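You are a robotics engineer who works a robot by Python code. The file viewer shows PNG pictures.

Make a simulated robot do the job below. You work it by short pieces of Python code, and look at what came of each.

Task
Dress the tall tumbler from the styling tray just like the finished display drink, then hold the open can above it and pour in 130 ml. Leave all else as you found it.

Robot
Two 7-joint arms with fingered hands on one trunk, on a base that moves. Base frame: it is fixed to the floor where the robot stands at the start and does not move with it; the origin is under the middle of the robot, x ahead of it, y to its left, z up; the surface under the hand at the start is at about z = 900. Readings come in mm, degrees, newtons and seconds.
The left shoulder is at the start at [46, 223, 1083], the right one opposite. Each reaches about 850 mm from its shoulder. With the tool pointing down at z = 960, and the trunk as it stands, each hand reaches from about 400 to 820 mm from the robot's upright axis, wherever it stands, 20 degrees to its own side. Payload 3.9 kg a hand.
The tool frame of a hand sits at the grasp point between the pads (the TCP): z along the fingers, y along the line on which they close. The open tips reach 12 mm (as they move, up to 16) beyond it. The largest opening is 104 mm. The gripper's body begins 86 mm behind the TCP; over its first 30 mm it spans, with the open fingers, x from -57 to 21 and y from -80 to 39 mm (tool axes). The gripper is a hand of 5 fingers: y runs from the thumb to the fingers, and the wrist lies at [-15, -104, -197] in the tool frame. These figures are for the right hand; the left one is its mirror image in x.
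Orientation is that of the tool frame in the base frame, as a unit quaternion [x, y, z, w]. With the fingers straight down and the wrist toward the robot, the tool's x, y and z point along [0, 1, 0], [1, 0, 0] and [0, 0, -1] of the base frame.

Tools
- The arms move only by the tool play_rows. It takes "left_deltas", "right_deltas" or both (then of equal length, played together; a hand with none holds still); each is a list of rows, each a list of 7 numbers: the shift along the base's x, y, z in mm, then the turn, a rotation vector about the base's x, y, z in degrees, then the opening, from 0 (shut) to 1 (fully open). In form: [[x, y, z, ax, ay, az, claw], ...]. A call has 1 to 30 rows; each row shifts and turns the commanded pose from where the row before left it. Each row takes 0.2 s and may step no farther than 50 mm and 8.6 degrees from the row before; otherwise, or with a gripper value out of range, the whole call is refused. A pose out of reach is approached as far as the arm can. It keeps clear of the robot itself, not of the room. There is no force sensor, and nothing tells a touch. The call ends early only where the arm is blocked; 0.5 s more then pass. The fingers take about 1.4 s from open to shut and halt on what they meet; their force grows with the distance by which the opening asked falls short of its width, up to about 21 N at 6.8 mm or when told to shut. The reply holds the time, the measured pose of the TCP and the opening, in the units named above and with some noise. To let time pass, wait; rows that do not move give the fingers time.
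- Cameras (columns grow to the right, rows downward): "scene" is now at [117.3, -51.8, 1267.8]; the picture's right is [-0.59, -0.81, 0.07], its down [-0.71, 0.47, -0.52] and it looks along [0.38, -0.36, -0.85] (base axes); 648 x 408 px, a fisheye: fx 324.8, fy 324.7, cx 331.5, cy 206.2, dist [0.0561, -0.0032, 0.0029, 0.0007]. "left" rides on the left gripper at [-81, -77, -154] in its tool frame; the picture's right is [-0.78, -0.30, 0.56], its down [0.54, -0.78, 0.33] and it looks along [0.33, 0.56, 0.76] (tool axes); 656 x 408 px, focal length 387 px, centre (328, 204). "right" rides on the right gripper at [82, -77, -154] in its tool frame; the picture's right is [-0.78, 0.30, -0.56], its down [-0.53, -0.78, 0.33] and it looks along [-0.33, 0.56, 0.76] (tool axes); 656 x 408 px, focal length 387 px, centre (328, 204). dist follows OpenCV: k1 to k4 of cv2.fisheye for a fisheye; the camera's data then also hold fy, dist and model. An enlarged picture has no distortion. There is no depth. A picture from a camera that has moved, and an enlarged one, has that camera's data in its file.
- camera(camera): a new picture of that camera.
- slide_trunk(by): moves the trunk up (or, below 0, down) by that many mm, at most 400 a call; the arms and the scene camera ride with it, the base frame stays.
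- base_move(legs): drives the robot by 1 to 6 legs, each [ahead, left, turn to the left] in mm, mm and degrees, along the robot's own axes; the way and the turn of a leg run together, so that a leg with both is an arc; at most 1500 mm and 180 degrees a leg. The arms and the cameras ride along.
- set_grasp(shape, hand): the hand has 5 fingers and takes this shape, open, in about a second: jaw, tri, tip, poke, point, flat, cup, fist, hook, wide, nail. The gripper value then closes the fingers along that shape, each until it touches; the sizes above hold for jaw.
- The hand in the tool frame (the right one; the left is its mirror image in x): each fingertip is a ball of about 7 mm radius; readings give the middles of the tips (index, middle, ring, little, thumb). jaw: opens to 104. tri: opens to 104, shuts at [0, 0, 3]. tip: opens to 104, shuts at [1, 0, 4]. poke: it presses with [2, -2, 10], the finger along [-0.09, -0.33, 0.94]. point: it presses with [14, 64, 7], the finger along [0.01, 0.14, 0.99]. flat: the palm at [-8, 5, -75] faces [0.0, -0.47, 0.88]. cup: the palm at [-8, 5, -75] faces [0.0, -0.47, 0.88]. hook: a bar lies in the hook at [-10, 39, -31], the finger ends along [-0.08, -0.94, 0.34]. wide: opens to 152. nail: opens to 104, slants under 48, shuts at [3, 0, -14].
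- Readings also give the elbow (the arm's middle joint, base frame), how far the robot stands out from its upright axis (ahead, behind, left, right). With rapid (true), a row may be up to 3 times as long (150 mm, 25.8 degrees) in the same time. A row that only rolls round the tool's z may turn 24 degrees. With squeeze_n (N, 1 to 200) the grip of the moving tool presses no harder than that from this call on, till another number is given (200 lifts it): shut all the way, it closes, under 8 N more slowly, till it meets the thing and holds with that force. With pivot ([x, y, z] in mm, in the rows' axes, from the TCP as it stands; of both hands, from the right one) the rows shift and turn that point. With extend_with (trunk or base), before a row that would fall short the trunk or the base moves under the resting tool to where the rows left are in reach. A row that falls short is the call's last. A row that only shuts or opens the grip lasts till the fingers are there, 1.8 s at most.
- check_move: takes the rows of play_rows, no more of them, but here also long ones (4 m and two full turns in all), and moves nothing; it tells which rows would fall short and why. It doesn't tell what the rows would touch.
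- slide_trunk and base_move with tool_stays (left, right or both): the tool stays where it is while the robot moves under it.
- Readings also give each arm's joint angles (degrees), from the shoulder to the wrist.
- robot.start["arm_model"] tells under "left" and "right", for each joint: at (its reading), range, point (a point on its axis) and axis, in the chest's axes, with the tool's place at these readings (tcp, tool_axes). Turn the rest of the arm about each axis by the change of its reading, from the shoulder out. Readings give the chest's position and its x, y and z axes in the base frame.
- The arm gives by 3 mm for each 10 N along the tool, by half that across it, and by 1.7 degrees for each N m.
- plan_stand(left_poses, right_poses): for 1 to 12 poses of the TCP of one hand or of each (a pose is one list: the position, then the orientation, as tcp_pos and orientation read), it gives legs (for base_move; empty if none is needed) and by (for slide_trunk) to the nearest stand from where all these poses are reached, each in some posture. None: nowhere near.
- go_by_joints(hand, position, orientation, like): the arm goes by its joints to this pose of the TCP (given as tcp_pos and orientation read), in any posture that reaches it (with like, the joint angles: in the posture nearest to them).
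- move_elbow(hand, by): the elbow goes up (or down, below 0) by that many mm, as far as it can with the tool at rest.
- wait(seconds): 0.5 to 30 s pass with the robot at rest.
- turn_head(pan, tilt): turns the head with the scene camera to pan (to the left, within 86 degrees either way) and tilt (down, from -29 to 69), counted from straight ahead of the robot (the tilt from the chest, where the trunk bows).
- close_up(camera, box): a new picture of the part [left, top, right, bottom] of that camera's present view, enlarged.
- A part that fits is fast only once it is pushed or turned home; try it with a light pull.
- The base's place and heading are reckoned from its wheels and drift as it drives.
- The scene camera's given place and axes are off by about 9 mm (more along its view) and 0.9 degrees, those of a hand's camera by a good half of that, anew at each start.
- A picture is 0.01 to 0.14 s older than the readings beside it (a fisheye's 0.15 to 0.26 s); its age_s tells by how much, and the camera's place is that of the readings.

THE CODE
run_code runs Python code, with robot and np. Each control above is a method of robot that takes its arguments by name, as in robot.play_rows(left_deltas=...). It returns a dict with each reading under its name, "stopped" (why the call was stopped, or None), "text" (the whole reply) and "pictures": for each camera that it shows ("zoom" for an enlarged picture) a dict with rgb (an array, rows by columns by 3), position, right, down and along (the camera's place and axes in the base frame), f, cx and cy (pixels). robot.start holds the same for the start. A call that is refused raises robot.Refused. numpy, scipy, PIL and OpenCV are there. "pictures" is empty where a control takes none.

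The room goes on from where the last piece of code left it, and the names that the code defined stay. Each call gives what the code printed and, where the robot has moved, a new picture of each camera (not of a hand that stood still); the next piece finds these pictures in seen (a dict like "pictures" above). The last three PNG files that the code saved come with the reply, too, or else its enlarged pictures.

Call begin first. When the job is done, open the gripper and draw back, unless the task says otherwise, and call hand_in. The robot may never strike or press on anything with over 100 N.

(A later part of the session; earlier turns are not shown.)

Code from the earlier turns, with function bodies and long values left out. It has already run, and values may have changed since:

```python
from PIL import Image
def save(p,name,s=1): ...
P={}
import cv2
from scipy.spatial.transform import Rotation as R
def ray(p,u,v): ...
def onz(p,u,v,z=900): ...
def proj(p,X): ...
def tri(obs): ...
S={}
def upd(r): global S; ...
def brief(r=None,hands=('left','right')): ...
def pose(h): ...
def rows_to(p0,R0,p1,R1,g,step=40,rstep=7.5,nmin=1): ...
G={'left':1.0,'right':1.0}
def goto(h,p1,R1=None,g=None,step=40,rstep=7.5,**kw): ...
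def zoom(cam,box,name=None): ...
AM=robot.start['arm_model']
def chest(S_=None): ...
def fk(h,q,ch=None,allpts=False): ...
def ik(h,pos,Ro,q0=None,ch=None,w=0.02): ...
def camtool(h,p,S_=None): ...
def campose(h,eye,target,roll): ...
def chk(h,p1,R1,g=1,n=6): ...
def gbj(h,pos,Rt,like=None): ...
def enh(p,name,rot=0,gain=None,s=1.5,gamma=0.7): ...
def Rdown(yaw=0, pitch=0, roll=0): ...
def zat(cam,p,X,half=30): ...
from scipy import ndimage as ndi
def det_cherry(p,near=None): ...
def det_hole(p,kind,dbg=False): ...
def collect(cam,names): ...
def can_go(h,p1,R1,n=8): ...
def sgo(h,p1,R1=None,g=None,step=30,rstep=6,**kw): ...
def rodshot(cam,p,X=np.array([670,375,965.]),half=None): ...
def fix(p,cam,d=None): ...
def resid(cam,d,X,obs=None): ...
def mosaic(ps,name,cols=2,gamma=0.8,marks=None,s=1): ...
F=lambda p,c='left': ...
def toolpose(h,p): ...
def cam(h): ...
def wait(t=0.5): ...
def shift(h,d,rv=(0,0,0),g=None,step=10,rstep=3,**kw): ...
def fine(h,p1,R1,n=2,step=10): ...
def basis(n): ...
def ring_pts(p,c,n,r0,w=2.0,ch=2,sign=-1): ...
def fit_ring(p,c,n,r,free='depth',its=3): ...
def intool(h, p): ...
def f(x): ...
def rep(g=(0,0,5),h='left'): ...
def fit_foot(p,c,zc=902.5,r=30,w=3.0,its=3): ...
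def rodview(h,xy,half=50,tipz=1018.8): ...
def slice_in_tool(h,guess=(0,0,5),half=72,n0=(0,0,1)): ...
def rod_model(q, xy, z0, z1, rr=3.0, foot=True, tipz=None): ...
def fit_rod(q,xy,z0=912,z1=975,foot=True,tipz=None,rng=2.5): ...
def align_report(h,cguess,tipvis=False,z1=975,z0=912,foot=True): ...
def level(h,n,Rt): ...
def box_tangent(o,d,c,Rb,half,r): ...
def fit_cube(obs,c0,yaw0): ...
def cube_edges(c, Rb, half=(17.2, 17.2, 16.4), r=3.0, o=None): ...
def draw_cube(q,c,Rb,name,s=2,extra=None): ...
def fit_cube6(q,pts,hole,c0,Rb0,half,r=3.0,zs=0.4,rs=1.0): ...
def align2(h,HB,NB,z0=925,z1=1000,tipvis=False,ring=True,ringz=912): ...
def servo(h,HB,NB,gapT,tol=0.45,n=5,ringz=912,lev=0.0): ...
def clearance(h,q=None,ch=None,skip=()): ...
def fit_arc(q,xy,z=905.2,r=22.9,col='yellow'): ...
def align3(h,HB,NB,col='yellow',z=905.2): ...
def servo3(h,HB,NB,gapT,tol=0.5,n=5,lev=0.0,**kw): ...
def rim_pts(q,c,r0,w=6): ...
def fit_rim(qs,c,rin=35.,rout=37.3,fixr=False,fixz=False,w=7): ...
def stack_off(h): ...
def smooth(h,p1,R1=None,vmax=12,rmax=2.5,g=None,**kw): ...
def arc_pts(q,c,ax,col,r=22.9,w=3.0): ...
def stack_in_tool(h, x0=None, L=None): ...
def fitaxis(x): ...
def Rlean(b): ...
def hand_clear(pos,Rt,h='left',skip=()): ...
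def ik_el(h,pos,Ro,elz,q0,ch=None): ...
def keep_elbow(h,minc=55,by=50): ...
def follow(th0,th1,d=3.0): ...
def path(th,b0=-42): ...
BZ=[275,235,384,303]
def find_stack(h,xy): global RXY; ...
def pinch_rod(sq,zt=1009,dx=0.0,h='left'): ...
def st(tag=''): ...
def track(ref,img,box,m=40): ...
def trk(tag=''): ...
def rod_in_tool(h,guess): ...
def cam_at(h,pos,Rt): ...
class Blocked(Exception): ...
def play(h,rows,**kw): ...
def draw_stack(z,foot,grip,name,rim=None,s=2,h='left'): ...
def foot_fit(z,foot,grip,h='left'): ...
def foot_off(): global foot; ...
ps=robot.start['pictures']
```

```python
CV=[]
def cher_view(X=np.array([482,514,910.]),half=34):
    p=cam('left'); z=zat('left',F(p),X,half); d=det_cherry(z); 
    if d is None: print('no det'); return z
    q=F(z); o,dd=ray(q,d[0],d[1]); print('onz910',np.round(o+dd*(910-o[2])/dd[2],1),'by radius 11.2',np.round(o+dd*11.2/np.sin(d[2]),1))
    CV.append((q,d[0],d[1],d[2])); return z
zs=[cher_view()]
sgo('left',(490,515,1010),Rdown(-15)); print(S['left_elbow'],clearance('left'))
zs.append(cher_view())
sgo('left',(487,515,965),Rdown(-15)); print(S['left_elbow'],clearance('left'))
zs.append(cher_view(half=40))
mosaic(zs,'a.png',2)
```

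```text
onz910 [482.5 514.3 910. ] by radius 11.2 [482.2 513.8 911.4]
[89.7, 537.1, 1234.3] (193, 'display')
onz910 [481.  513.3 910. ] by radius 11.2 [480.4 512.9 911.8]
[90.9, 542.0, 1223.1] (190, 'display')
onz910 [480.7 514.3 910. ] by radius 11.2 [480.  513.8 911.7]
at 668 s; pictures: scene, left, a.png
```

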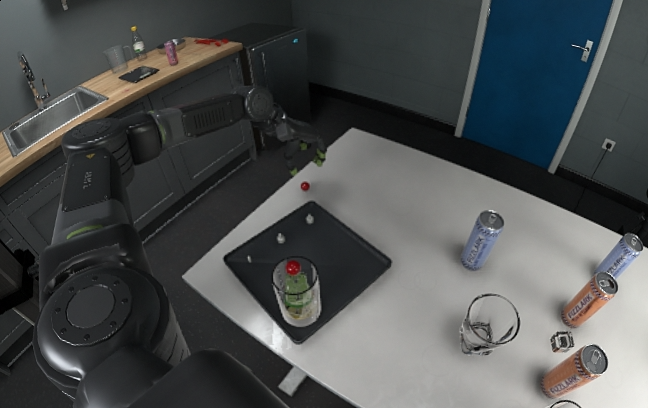

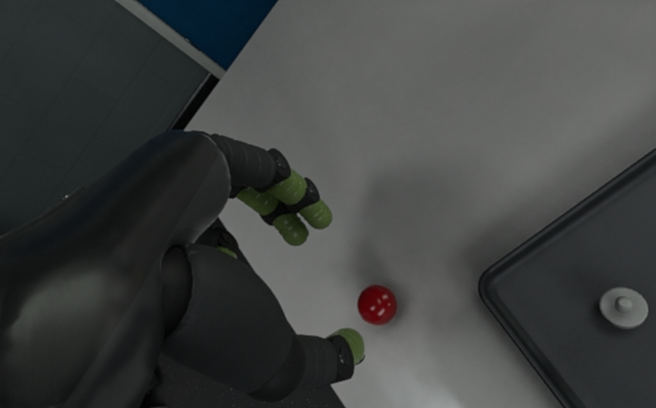

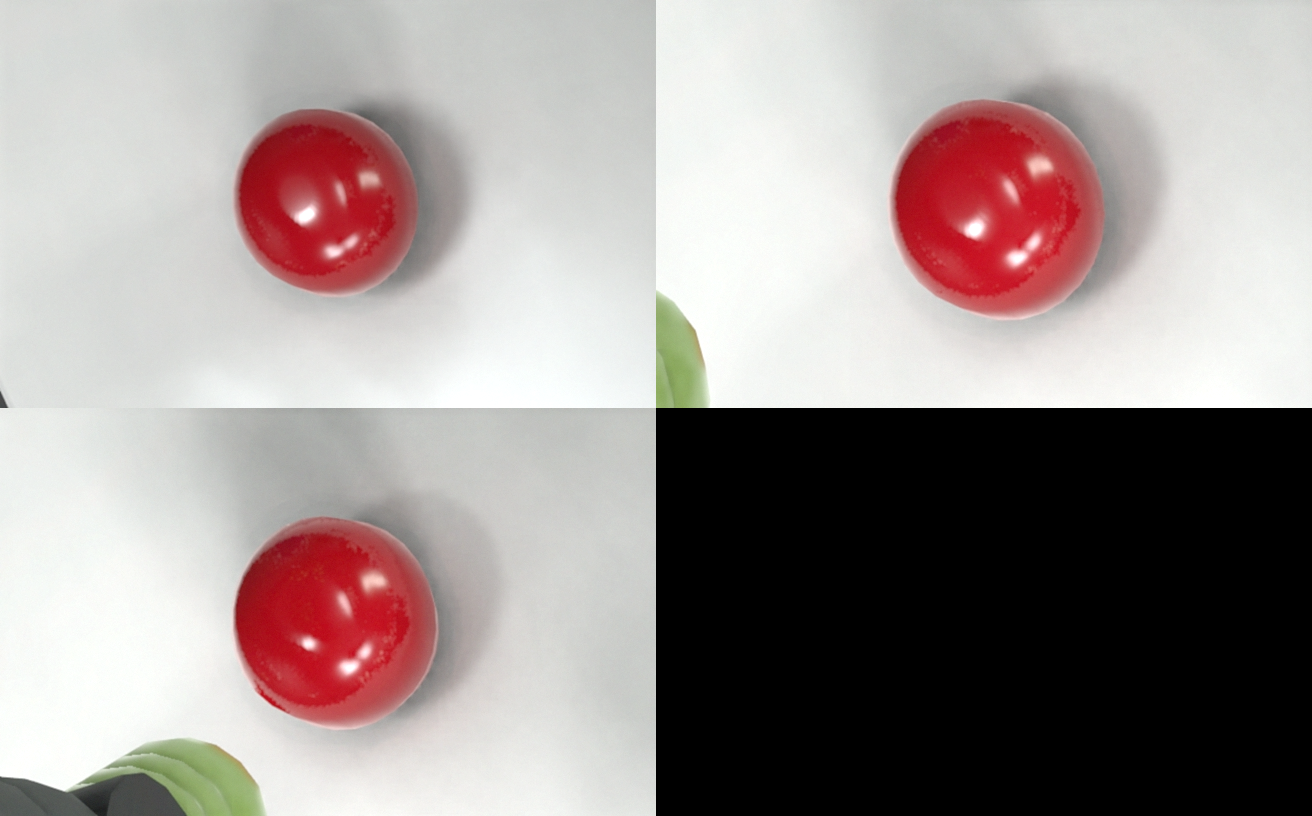

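```python
CH=np.array([480.7,514.0,910.3]); Rc=Rdown(-15)
tgt=CH-Rc.apply([0,1.2,0]); 
sgo('left',(tgt[0],tgt[1],940),Rc,g=0.45,step=10)
def cher_tool(half=45,box=None):
    p=cam('left'); z=zoom('left',box) if box else zat('left',F(p),CH,half); d=det_cherry(z)
    if d is None: print('no det'); return z,None
    q=intool('left',z); o,dd=ray(q,d[0],d[1]); Xt=o+dd*11.3/np.sin(d[2])
    q=F(z); o,dd=ray(q,d[0],d[1]); Xb=o+dd*(910.3-o[2])/dd[2]
    t,Rt=pose('left')
    print('tool by radius',np.round(Xt,1),' tool by z',np.round(Rt.inv().apply(Xb-t),1),'base',np.round(Xb,1)); return z,Xt
z,_=cher_tool(); brief(hands=('left',))
sgo('left',(tgt[0],tgt[1],926),Rc,g=0.45,step=5)
z2,_=cher_tool(); brief(hands=('left',))
mosaic([z,z2],'a.png',2)
```

```text
tool by radius [ 1.7 -0.3 30. ]  tool by z [-0.3  1.4 28.6] base [482.6 513.9 910.3]
t 669.2 stopped None
left [481.5, 514.6, 938.9] [0.796, 0.606, -0.002, -0.002] w 47.0 J [74.1, 76.8, -89.2, 77.3, 103.9, -39.7, -23.1] elb [95.1, 538.0, 1219.8]
no det
t 670.1 stopped None
left [478.4, 511.9, 926.4] [0.793, 0.609, -0.002, -0.002] w 47.0 J [72.5, 76.5, -89.6, 77.1, 103.9, -37.6, -22.8] elb [92.8, 538.0, 1213.9]
at 670 s; pictures: scene, left, a.png
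```

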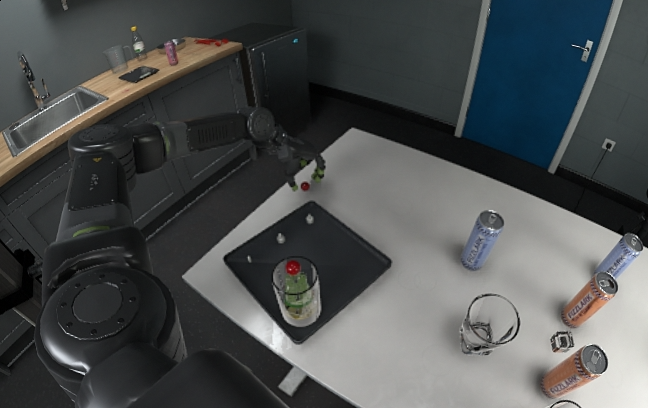

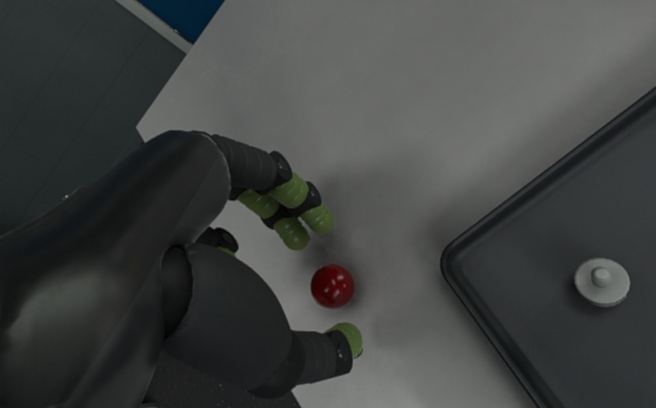

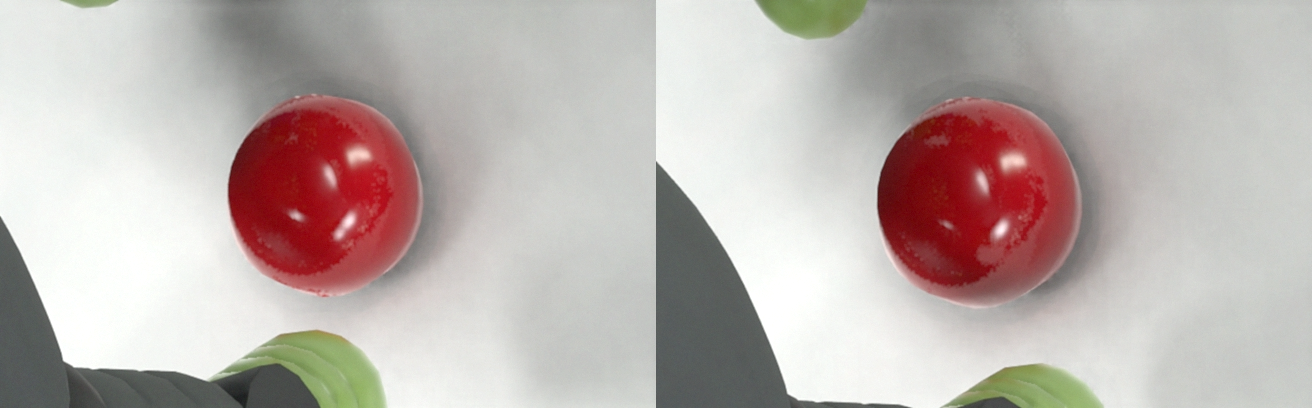

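```python
def det_ch2(p,tol=6):
    a=p['rgb'].astype(float); s=a.sum(2)+15
    red=(a[...,0]-0.5*(a[...,1]+a[...,2]))
    m=(red/s>0.12)&(red>8)&(a[...,0]>a[...,1]*1.25)
    m=ndi.binary_fill_holes(ndi.binary_closing(m,iterations=2)); m=ndi.binary_opening(m,iterations=3)
    lab,n=ndi.label(m)
    if n==0: return None
    i=1+np.argmax(ndi.sum(m,lab,range(1,n+1))); m=lab==i
    c=max(cv2.findContours(m.astype(np.uint8),cv2.RETR_EXTERNAL,cv2.CHAIN_APPROX_NONE)[0],key=len)[:,0,:]+0.5
    hull=cv2.convexHull(c.astype(np.float32))
    keep=np.array([cv2.pointPolygonTest(hull,(float(u),float(v)),True)<1.5 for u,v in c]); c=c[keep]
    D=np.array([ray(p,u,v)[1] for u,v in c[::2]]); w=np.ones(len(D))
    for it in range(8):
        x=np.linalg.lstsq(D*w[:,None],w,rcond=None)[0]; ax=x/np.linalg.norm(x); ang=np.arccos(np.clip(D@ax,-1,1))
        res=(ang-np.median(ang))*p['f']; w=1/np.sqrt(1+(res/3)**2)
    u,v=proj(p,p['position']+ax*300); return u,v,np.median(ang),np.percentile(abs(res),80)
def cher_tool(half=45,box=None,zc=910.3):
    p=cam('left'); z=zoom('left',box) if box else zat('left',F(p),CH,half); d=det_ch2(z)
    q=intool('left',z); o,dd=ray(q,d[0],d[1]); Xt=o+dd*11.3/np.sin(d[2])
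    q=F(z); o,dd=ray(q,d[0],d[1]); Xb=o+dd*(zc-o[2])/dd[2]
    t,Rt=toolpose('left',z); Xz=Rt.inv().apply(Xb-t)
    print('tool by radius',np.round(Xt,1),' tool by z',np.round(Xz,1),'base',np.round(Xb,1),'res',round(d[3],1)); return z,Xt,Xz
z,Xt,Xz=cher_tool(); z,Xt,Xz=cher_tool()
```

```text
tool by radius [ 2.   0.6 15.5]  tool by z [ 2.8  1.3 17.1] base [482.1 514.7 910.3] res 1.6
tool by radius [ 2.   0.6 15.6]  tool by z [ 2.8  1.3 17.1] base [482.1 514.7 910.3] res 1.6
at 670 s; pictures: 1236_zoom.png, 1238_zoom.png
```

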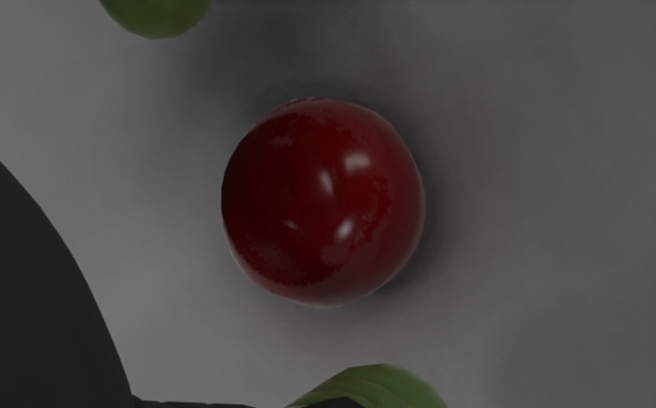

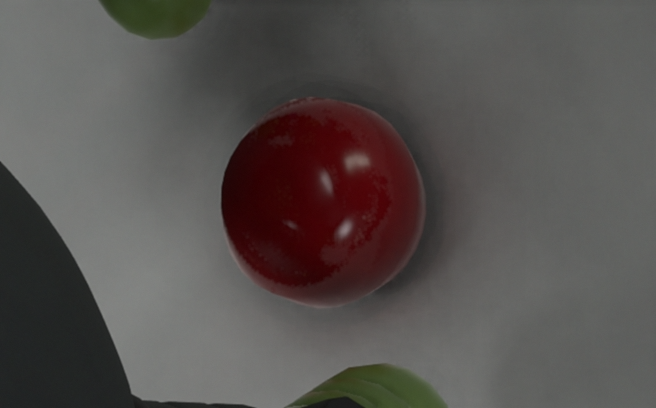

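```python
t,Rt=pose('left')
shift('left',Rt.apply([2.2,0,7]),step=3)
z,Xt,Xz=cher_tool(); brief(hands=('left',))
e=(Xt+Xz)/2-np.array([0,1.0,3.8]); print(e)
shift('left',Rt.apply(e*[0.7,0.7,0.9]),step=2)
z2,Xt,Xz=cher_tool(half=55); brief(hands=('left',))
mosaic([z,z2],'a.png',2)
```

```text
tool by radius [-0.1  1.1 10.8]  tool by z [-0.   1.2 11. ] base [482.4 513.2 910.3] res 1.4
t 670.9 stopped None
left [479.2, 514.8, 920.4] [0.793, 0.609, -0.002, -0.002] w 47.0 J [71.7, 76.1, -89.5, 76.2, 104.7, -37.1, -23.9] elb [97.7, 536.4, 1212.6]
[-0.04  0.15  7.11]
tool by radius [0.5 0.9 4. ]  tool by z [0.1 0.6 3.3] base [480.4 514.3 910.3] res 1.9
t 672.2 stopped None
left [479.4, 514.2, 914.4] [0.793, 0.609, 0.0, -0.001] w 47.0 J [70.8, 75.8, -89.6, 75.9, 104.9, -35.9, -24.3] elb [98.5, 534.1, 1211.5]
at 672 s; pictures: scene, left, a.png
```

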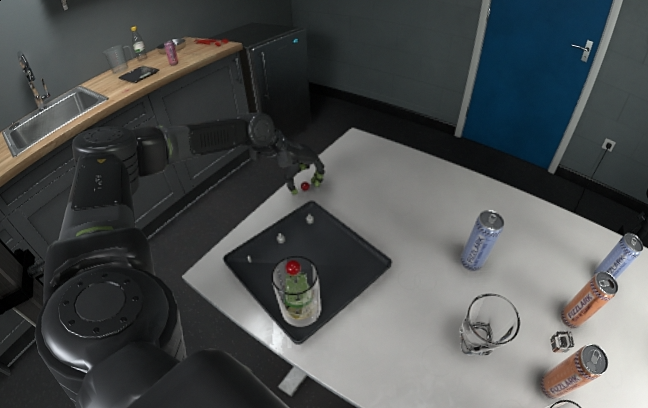

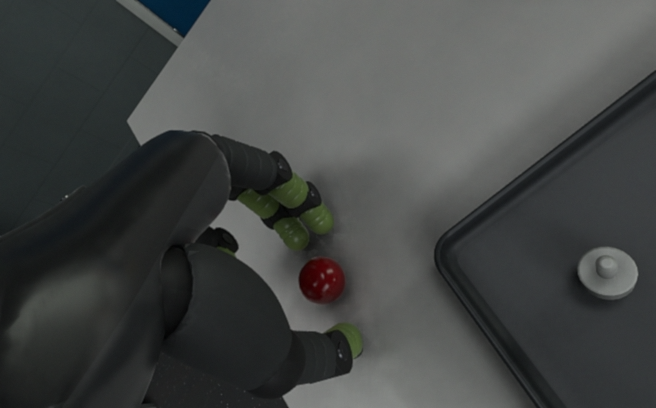

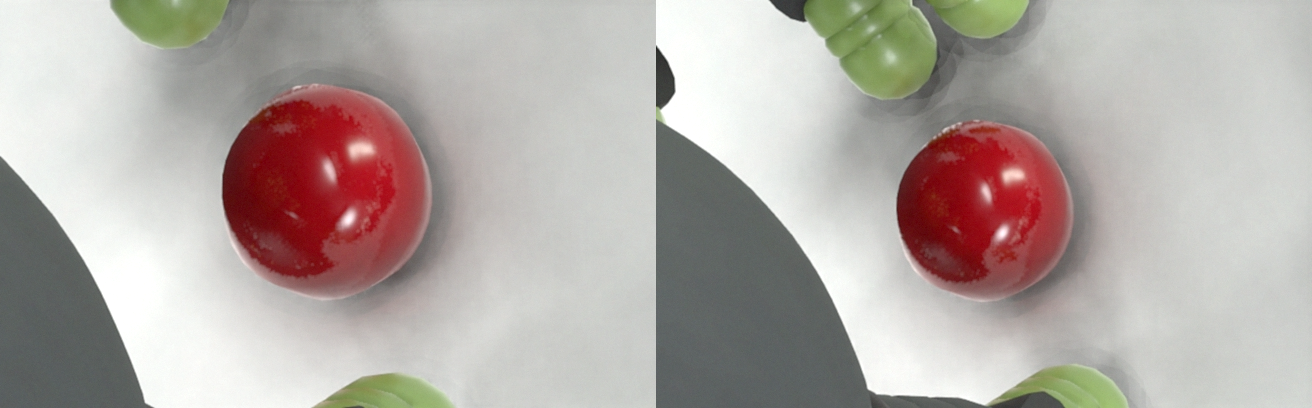

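```python
play('left',[[0,0,0,0,0,0,0.36],[0,0,0,0,0,0,0.29]],squeeze_n=2)
z,Xt,Xz=cher_tool(box=BZ); brief(hands=('left',))
play('left',[[0,0,0,0,0,0,0.0]],squeeze_n=2); wait(1.0)
z2,Xt,Xz=cher_tool(box=BZ); brief(hands=('left',))
mosaic([z,z2],'a.png',2)
```

```text
tool by radius [-1.7 -0.8  0.6]  tool by z [0.7 1.3 4.9] base [483.  515.4 910.3] res 2.9
t 673.9 stopped None
left [479.1, 514.6, 914.5] [0.792, 0.61, 0.002, -0.002] w 29.8 J [70.8, 75.9, -89.6, 76.1, 104.7, -35.7, -24.2] elb [95.9, 536.3, 1210.7]
tool by radius [-0.8 -0.7  2. ]  tool by z [1.  0.8 5.2] base [482.6 515.7 910.3] res 4.1
t 676.1 stopped None
left [479.1, 514.4, 914.8] [0.792, 0.61, 0.002, -0.002] w 14.6 J [70.8, 75.9, -89.6, 76.1, 104.7, -35.7, -24.2] elb [95.9, 536.3, 1210.7]
at 676 s; pictures: scene, left, a.png
```

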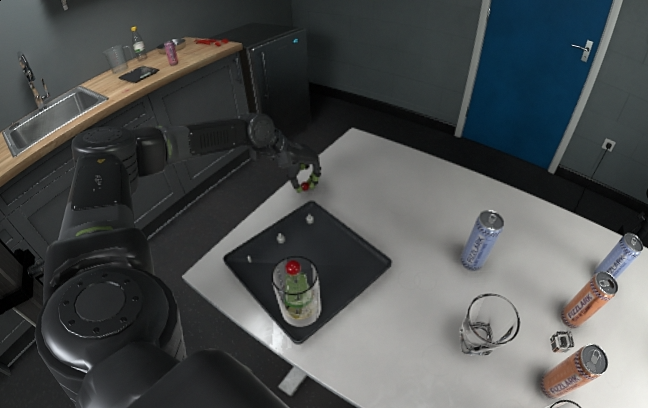

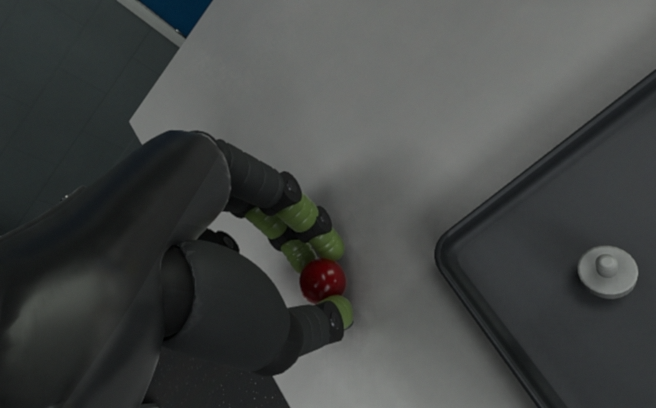

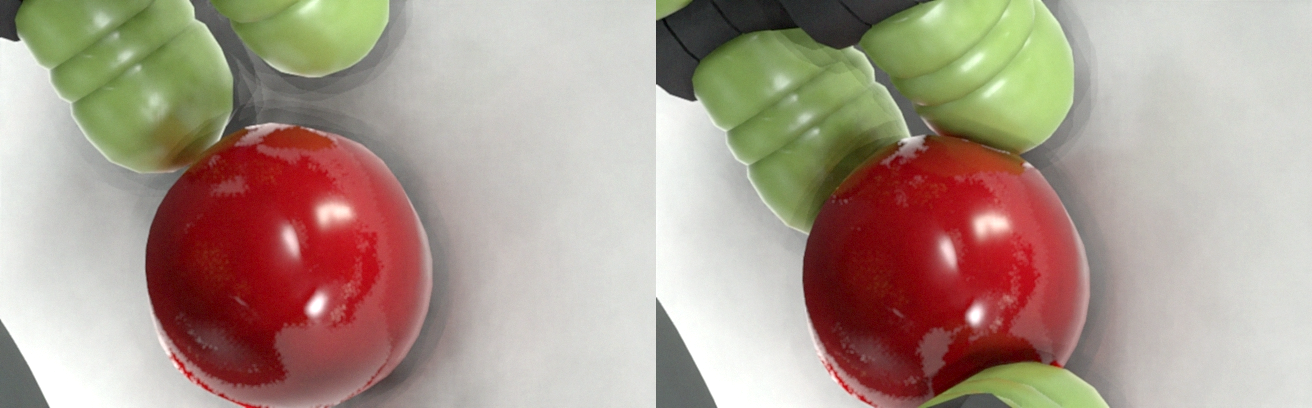

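```python
CB=[272,250,375,314]
z0,Xt,Xz=cher_tool(box=CB)
shift('left',[0,0,12],step=2); wait(0.5)
z1,Xt,Xz=cher_tool(box=CB); brief(hands=('left',))
wait(3)
z2,Xt,Xz=cher_tool(box=CB); brief(hands=('left',))
p=cam('scene'); z3=zat('scene',p,np.array([482,514,922.]),20)
mosaic([z0,z1,z2,z3],'a.png',2)
```

```text
tool by radius [-1.4 -1.5  0.8]  tool by z [1.1 0.7 5.2] base [482.4 515.8 910.3] res 2.6
tool by radius [-0.7 -0.5  2.8]  tool by z [ 6.   5.4 15.1] base [487.  519.2 910.3] res 1.4
t 678.0 stopped None
left [479.5, 513.7, 926.1] [0.792, 0.61, 0.001, -0.002] w 15.7 J [71.9, 76.6, -89.0, 77.0, 103.8, -37.3, -23.2] elb [95.9, 537.3, 1217.5]
tool by radius [-0.3 -0.6  2.9]  tool by z [ 6.4  5.3 15. ] base [486.8 519.6 910.3] res 1.4
t 681.0 stopped None
left [479.4, 513.7, 926.0] [0.792, 0.61, 0.001, -0.002] w 16.6 J [71.8, 76.6, -89.0, 77.0, 103.8, -37.2, -23.2] elb [95.9, 537.3, 1217.5]
at 681 s; pictures: scene, left, a.png
```

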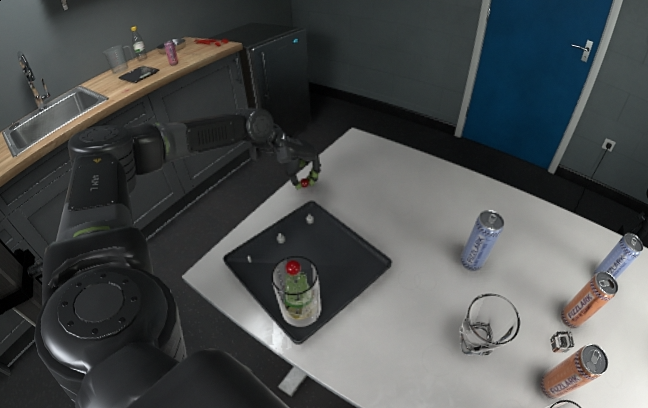

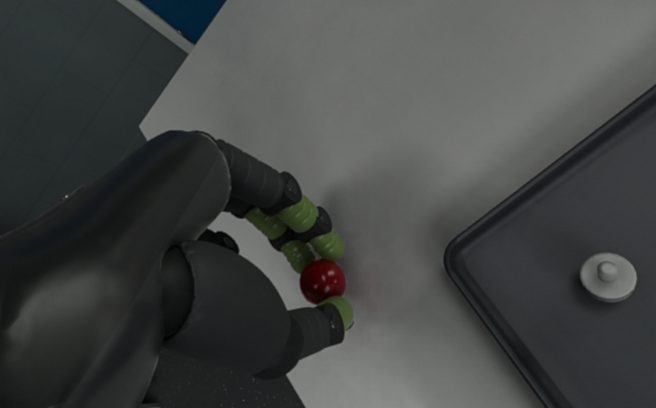

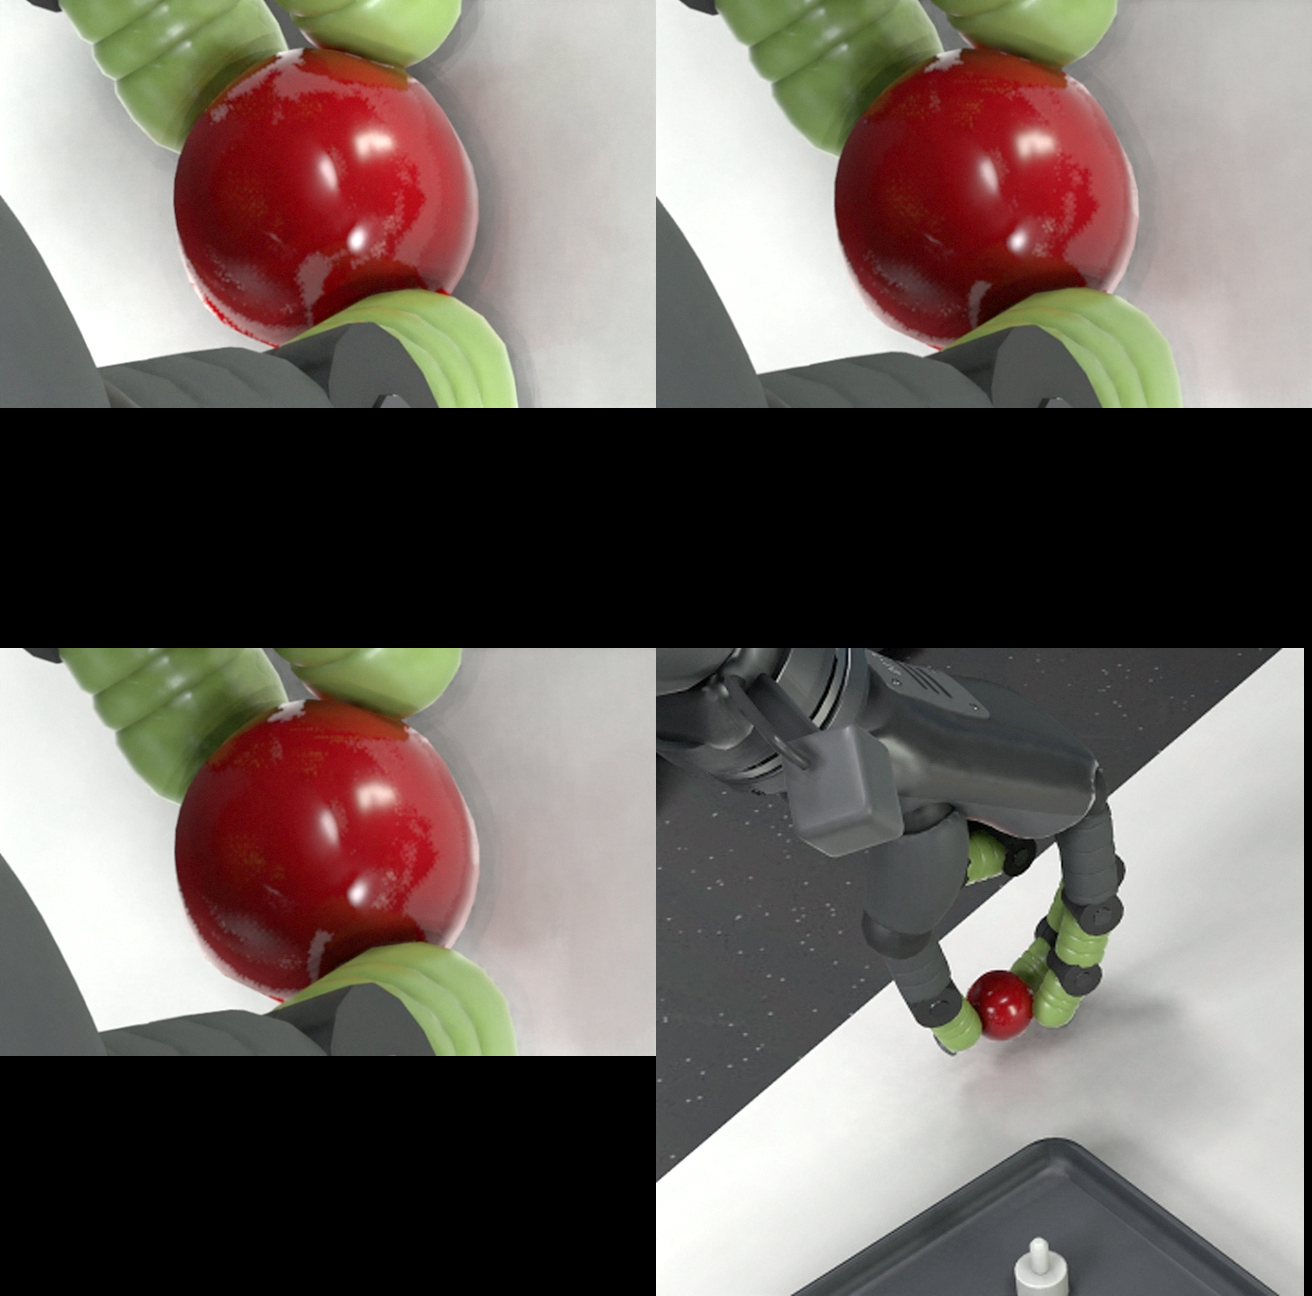

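```python
def stage(h,p1,R1,n,minx=62):
    p0,R0=pose(h); rv=(R1*R0.inv()).as_rotvec()
    for k in range(1,n+1):
        pk=p0+(np.array(p1)-p0)*k/n; Rk=R.from_rotvec(rv*k/n)*R0
        if sgo(h,pk,Rk,step=12,rstep=3) is None: return False
        e=S[h+'_elbow']; print(np.round(pose(h)[0]),'elb',e,'J',S[h+'_joint angles'],'L',S['left_tcp_pos'])
        if e[0]<minx: print('elbow too far back'); return False
    return True
print(S['chest_position'] if 'chest_position' in S else [k for k in S if 'chest' in k])
stage('right',(480,-450,1200),Rdown(35,20),3,minx=55)
```

```text
['chest position', 'chest axes']
[ 442. -469. 1214.] elb [82.8, -536.2, 1196.7] J [45.8, 74.0, -6.1, 87.8, 96.6, -83.1, -16.8] L [479.5, 513.7, 926.0]
[ 463. -459. 1207.] elb [94.2, -531.6, 1182.8] J [45.6, 70.6, -5.7, 86.3, 96.9, -80.7, -23.3] L [479.6, 513.7, 925.9]
[ 480. -450. 1200.] elb [109.2, -523.9, 1170.1] J [46.7, 67.1, -6.4, 84.4, 97.0, -79.8, -29.6] L [479.5, 513.8, 926.0]
at 685 s; pictures: scene, right
```

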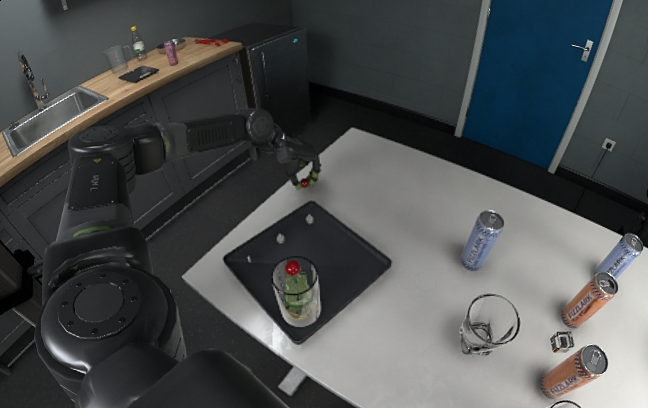

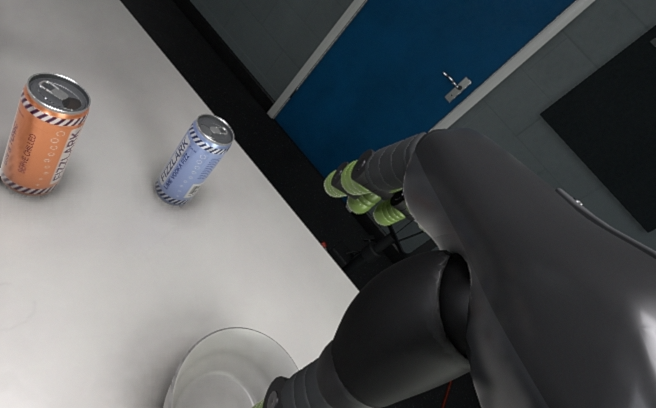

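```python
ok=stage('right',(455,-420,1130),Rdown(65,35),4,minx=75)
if ok: stage('right',(410,-400,1070),Rdown(85,48),4,minx=75)
print(S['chest position'])
```

```text
[ 473. -443. 1180.] elb [105.5, -522.3, 1151.9] J [40.1, 65.5, -1.2, 82.5, 104.0, -80.0, -38.9] L [479.7, 513.7, 925.8]
[ 468. -436. 1169.] elb [115.5, -515.1, 1139.3] J [39.3, 62.7, 0.3, 78.2, 109.2, -84.4, -47.3] L [479.8, 513.7, 925.8]
[ 460. -428. 1146.] elb [117.2, -508.4, 1121.4] J [35.9, 59.6, 3.1, 75.5, 113.4, -87.6, -56.1] L [479.7, 513.8, 925.8]
[ 455. -418. 1130.] elb [127.6, -498.3, 1110.8] J [37.5, 56.2, 2.5, 69.9, 116.9, -93.8, -63.6] L [479.8, 513.8, 925.8]
[ 444. -413. 1115.] elb [131.2, -491.0, 1105.9] J [36.2, 54.4, 3.4, 66.8, 120.0, -98.0, -68.0] L [479.8, 513.7, 925.8]
[ 433. -410. 1100.] elb [135.7, -485.0, 1094.3] J [36.0, 52.5, 3.4, 62.9, 122.3, -103.0, -72.1] L [479.7, 513.8, 925.8]
[ 423. -405. 1084.] elb [138.3, -474.7, 1084.8] J [35.3, 50.4, 3.6, 59.6, 124.3, -107.4, -76.1] L [479.9, 513.8, 925.7]
[ 409. -400. 1071.] elb [139.9, -473.7, 1082.6] J [35.0, 50.3, 0.2, 56.8, 128.7, -111.1, -80.1] L [479.9, 513.8, 926.0]
[-35.5, 0.3, 1242.6]
at 692 s; pictures: scene, right
```

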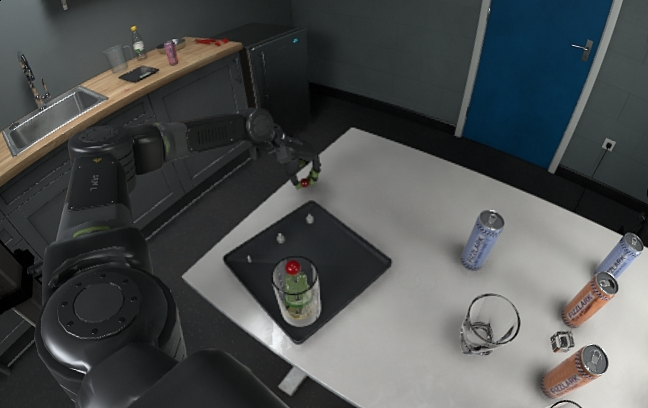

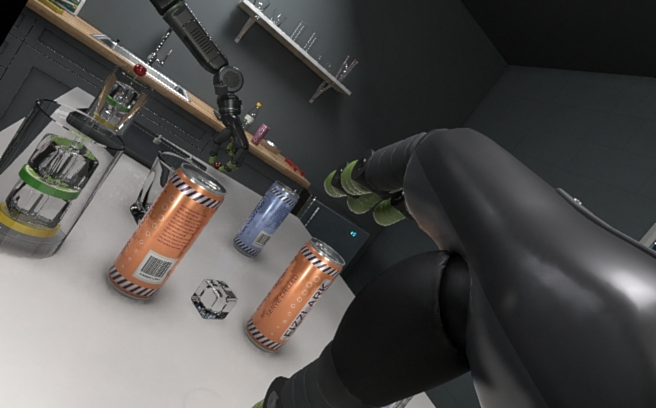

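```python
print(AM['right']['range']); print(AM['left']['range'])
q0=np.array(S['right_joint angles'],float)
for pos,Rt,nm in [((380,-400,1000),Rdown(90,50),'a'),((370,-370,1000),Rdown(92,45),'b'),((360,-350,1000),Rdown(95,42),'c'),((350,-340,995),Rdown(95,45),'d'),((340,-340,990),Rdown(92,45,-10),'e'),((340,-340,990),Rdown(92,45,10),'f'),((330,-340,990),Rdown(100,45,0),'g')]:
    c=cam_at('right',np.array(pos,float),Rt); c['rgb']=np.zeros((408,656,3))
    q,err=ik_el('right',np.array(pos,float),Rt,1085,q0); _,_,pts=fk('right',q,None,allpts=True)
    print(nm,'cam',np.round(c['position']),'base',np.round(proj(c,np.array([266,-167,900.]))),'tip',np.round(proj(c,np.array([266,-167,1060.]))),'err',round(err,1),np.round(q),'elb',np.round(pts[3]))
```

```text
[[-66.0, 170.0], [-23.0, 147.0], [-147.0, 147.0], [2.0, 144.0], [-164.0, 164.0], [-115.0, 115.0], [-172.0, 172.0]]
[[-66.0, 170.0], [-23.0, 147.0], [-147.0, 147.0], [2.0, 144.0], [-164.0, 164.0], [-115.0, 115.0], [-172.0, 172.0]]
a cam [ 298. -567. 1040.] base [120. 202.] tip [214.  64.] err 0.0 [  33.   53.  -16.   48.  137. -114.  -97.] elb [ 129. -479. 1085.]
b cam [ 294. -536. 1054.] base [143. 200.] tip [241.  57.] err 0.0 [  27.   56.  -15.   62.  138. -106.  -94.] elb [ 105. -489. 1085.]
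c cam [ 292. -517. 1063.] base [165. 207.] tip [266.  61.] err 0.0 [  25.   57.  -15.   69.  136. -104.  -92.] elb [  97. -492. 1085.]
d cam [ 283. -510. 1049.] base [168. 222.] tip [272.  73.] err 0.0 [  22.   58.  -17.   71.  141. -102.  -94.] elb [  87. -495. 1085.]
e cam [ 256. -506. 1029.] base [164. 199.] tip [297.  68.] err 0.0 [  11.   60.   -9.   78.  143.  -96. -104.] elb [  53. -503. 1085.]
f cam [ 275. -506. 1058.] base [181. 239.] tip [256.  73.] err 0.0 [  19.   59.  -16.   72.  142. -100.  -86.] elb [  77. -498. 1085.]
g cam [ 278. -515. 1044.] base [206. 237.] tip [309.  95.] err 0.0 [  21.   58.  -18.   72.  141. -106.  -96.] elb [  85. -496. 1085.]
at 692 s; pictures: none, as the robot has not moved
```

```python
stage('right',(372,-368,1003),Rdown(92,45),4,minx=80)
pr=cam('right')
z=zoom('right',[90,20,330,250]); 
mosaic([z],'a.png',1,s=2)
```

```text
[ 399. -392. 1053.] elb [132.1, -478.6, 1079.9] J [32.5, 50.7, -1.9, 58.2, 129.7, -110.7, -82.7] L [479.6, 513.9, 925.7]
[ 392. -384. 1037.] elb [124.1, -475.4, 1075.4] J [30.1, 50.1, -1.7, 59.8, 129.0, -111.0, -84.8] L [479.8, 513.8, 925.7]
[ 381. -376. 1021.] elb [118.5, -472.5, 1065.7] J [27.4, 50.7, -3.1, 61.9, 129.9, -110.4, -86.2] L [479.7, 513.9, 925.9]
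[ 372. -368. 1003.] elb [112.6, -470.5, 1062.5] J [25.4, 49.6, -3.4, 62.9, 128.9, -111.0, -88.5] L [479.5, 513.9, 925.8]
at 696 s; pictures: scene, right, a.png
```

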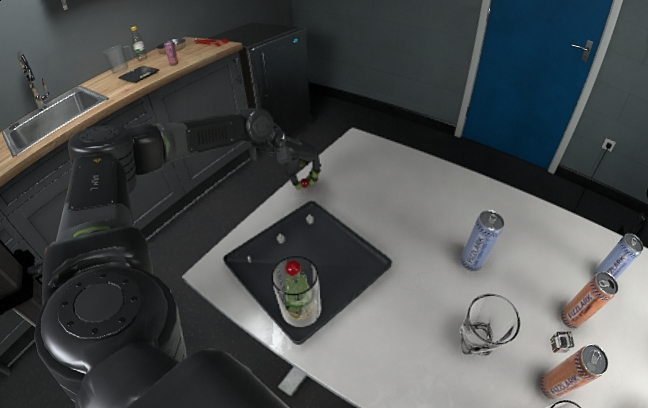

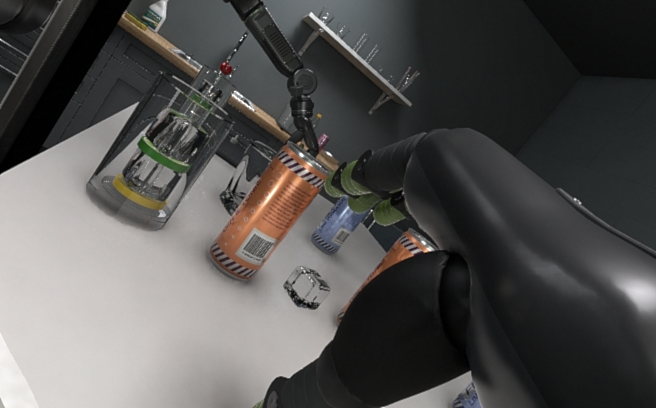

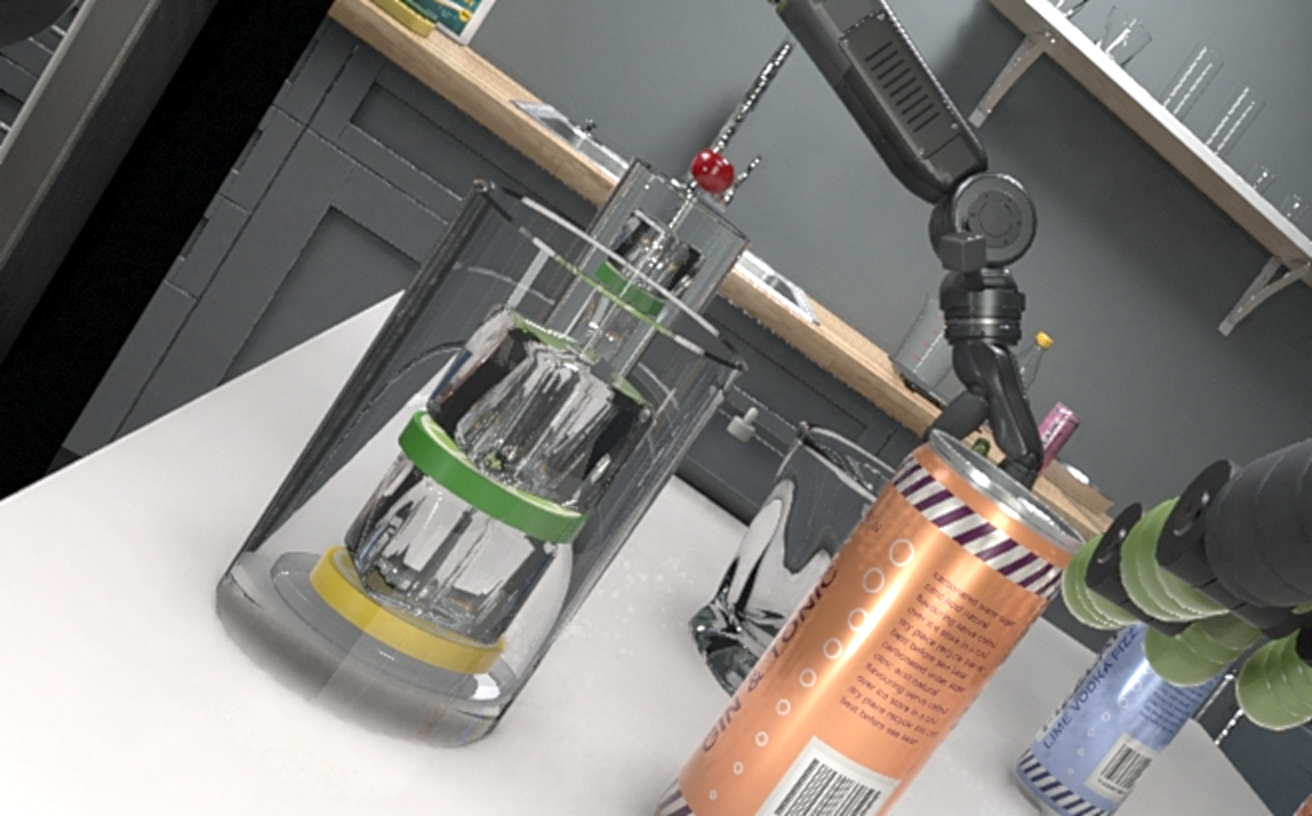

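```python
def upright(p,X,w=60,h0=-60,h1=60,s=5,gamma=0.7,grid=True):
    # view on the vertical plane through X that faces the camera; s px per mm
    X=np.array(X,float); n=X-p['position']; n[2]=0; n/=np.linalg.norm(n); e=np.array([n[1],-n[0],0])
    a=np.arange(-w*s,w*s)/s; b=h1-np.arange((h1-h0)*s)/s
    A,B=np.meshgrid(a,b); Pw=X+A[...,None]*e+B[...,None]*np.array([0,0,1.])-p['position']
    d=Pw@np.array(p['along']); u=p['cx']+p['f']*(Pw@np.array(p['right']))/d; v=p['cy']+p['f']*(Pw@np.array(p['down']))/d
    im=cv2.remap(p['rgb'],(u-0.5).astype(np.float32),(v-0.5).astype(np.float32),cv2.INTER_CUBIC)
    f=im.astype(float)/255; f=np.clip(f/max(np.percentile(f,99.5),0.15),0,1)**gamma; im=np.ascontiguousarray((f*255).astype(np.uint8))
    if grid:
        for z in range(int(np.ceil((X[2]+h0)/10)*10),int(X[2]+h1),10):
            y=int(round((X[2]+h1-z)*s)); cv2.line(im,(0,y),(8,y),(255,255,0),1); cv2.putText(im,str(z),(10,y+4),0,0.38,(255,255,0),1)
        for a_ in range(-(w//10)*10,w,10):
            x=int((a_+w)*s); cv2.line(im,(x,0),(x,8 if a_ else 18),(255,255,0),1)
    return im
def hs(ims,name):
    H=max(i.shape[0] for i in ims); Image.fromarray(np.hstack([np.pad(i,((0,H-i.shape[0]),(0,0),(0,0))) for i in ims])).save(name)
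stage('right',(405,-345,1003),Rdown(98,42),3,minx=80)
pr=cam('right')
z=zat('right',pr,np.array([266,-167,975.]),100); z2=zat('right',pr,np.array([268,-166,1030.]),36)
hs([upright(z,[266,-167,975],60,-90,80,4),upright(z2,[268,-166,1030],30,-30,30,10)],'a.png')
```

```text
[ 383. -362. 1004.] elb [125.9, -471.7, 1069.1] J [29.9, 49.8, -9.0, 60.5, 129.0, -110.9, -90.0] L [479.8, 513.9, 925.7]
[ 395. -353. 1002.] elb [143.3, -468.4, 1077.2] J [34.7, 48.8, -14.0, 58.2, 128.0, -111.5, -90.8] L [479.9, 514.0, 925.6]
[ 406. -342. 1004.] elb [160.1, -460.8, 1079.1] J [38.9, 47.6, -17.9, 55.9, 127.0, -112.1, -91.3] L [479.8, 514.1, 925.6]
at 699 s; pictures: scene, right, a.png
```

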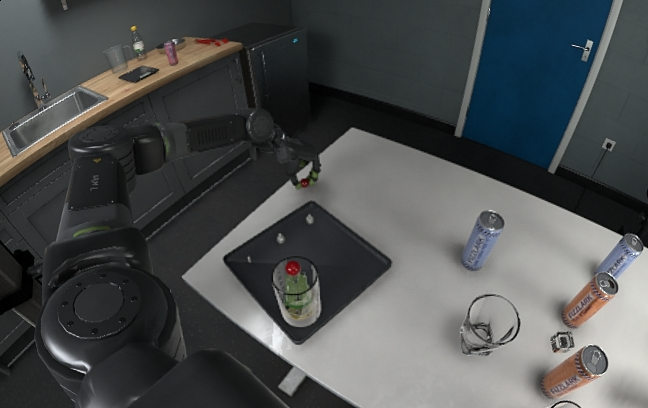

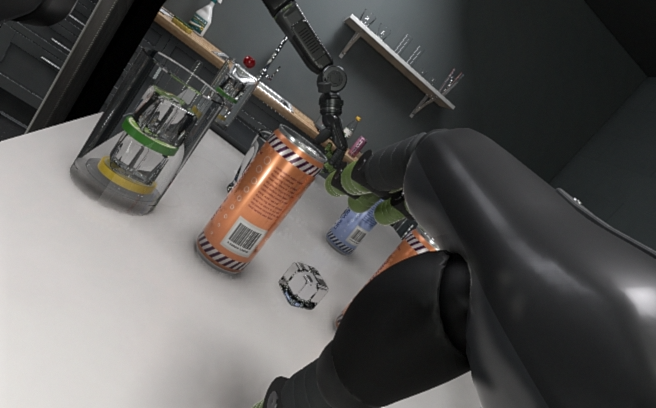

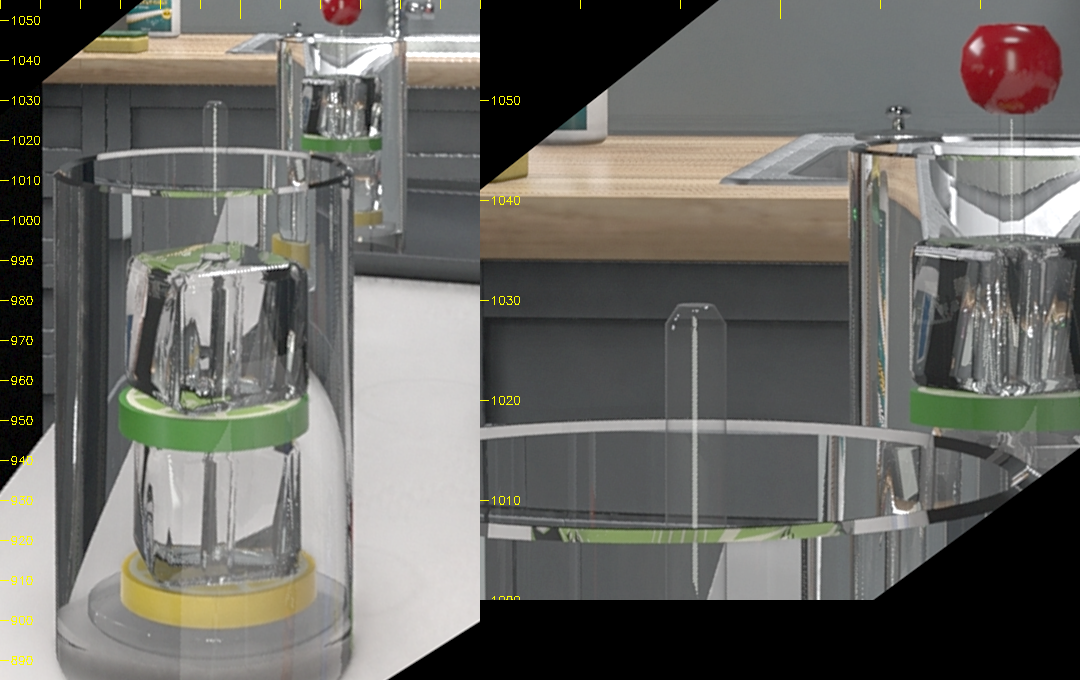

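```python
RV0=z
def cst():
    z=zoom('left',CB); d=det_ch2(z); q=intool('left',z); o,dd=ray(q,d[0],d[1]); Xt=o+dd*11.3/np.sin(d[2])
    print('cherry px',np.round(d[:2],1),'tool',np.round(Xt,1),'w',S['left_grip_width'],'tcp',S['left_tcp_pos'],'elb',S['left_elbow']); return z
cst()
smooth('left',(480,480,1000),Rdown(-15),vmax=12); cst()
smooth('left',(490,400,1130),Rdown(-15),vmax=16); cst()
smooth('left',(470,130,1170),Rdown(-30),vmax=20); z=cst()
upd(robot.turn_head(pan=-20,tilt=60))
mosaic([z],'a.png',1)
```

```text
cherry px [323.4 202.1] tool [-0.4 -0.7  2.7] w 16.6 tcp [479.8, 514.1, 925.6] elb [93.7, 538.1, 1213.1]
cherry px [323.1 203.5] tool [-0.6 -1.   2.1] w 16.6 tcp [481.1, 481.5, 999.2] elb [82.0, 539.8, 1229.8]
cherry px [323.1 203.5] tool [-0.8 -1.2  1.7] w 16.6 tcp [488.1, 398.7, 1130.5] elb [115.2, 532.4, 1253.9]
cherry px [323.8 201.3] tool [-0.6 -0.8  2.3] w 16.6 tcp [470.2, 130.1, 1171.7] elb [237.8, 448.2, 1294.0]
at 711 s; pictures: scene, left, a.png
```

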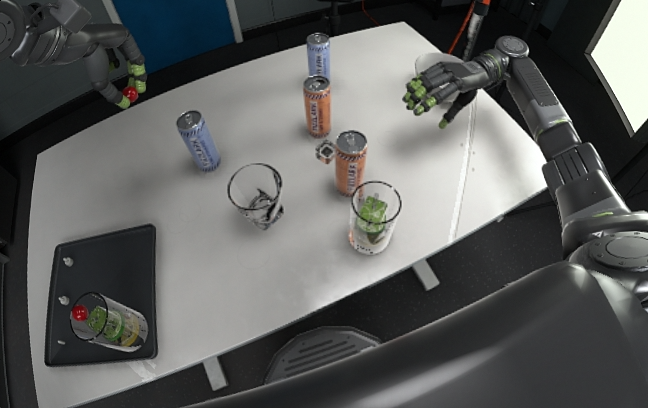

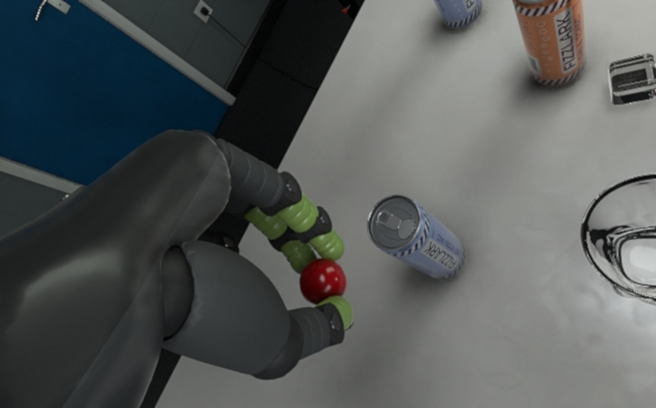

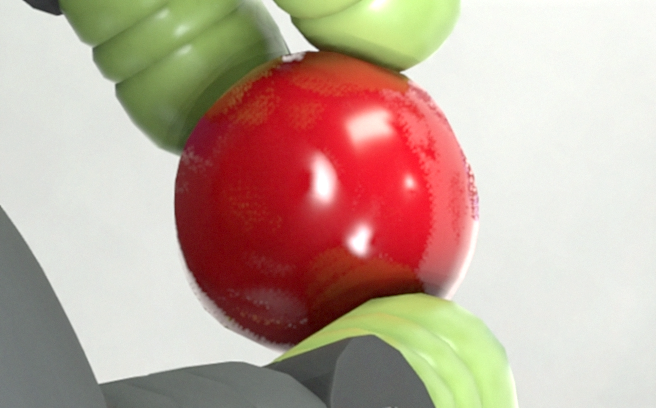

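```python
pr=cam('right')
for X in [(360,-140,1150),(380,-150,1140),(340,-130,1120),(400,-170,1160)]: print(X,np.round(proj(pr,np.array(X,float))))
print(can_go('left',(269,-166,1040),Rdown(-30))[0],can_go('left',(269,-166,1040),Rdown(-20))[0],can_go('left',(269,-166,1040),Rdown(-40))[0],can_go('left',(269,-166,1040),Rdown(-10))[0])
smooth('left',(400,-160,1165),Rdown(-30),vmax=20); z=cst()
pr=cam('right'); t,Rt=pose('left')
z2=zat('right',pr,t+[-9,0,-10],34)
hs([upright(z2,t+[-9,0,-10],30,-25,25,12)],'a.png')
```

```text
(360, -140, 1150) [380.  22.]
(380, -150, 1140) [392.  45.]
(340, -130, 1120) [341.  38.]
(400, -170, 1160) [430.  38.]
True True True True
cherry px [322.  200.4] tool [ 0.  -0.2  3.3] w 16.6 tcp [399.9, -157.9, 1164.7] elb [318.0, 214.7, 1333.5]
at 717 s; pictures: scene, left, a.png
```

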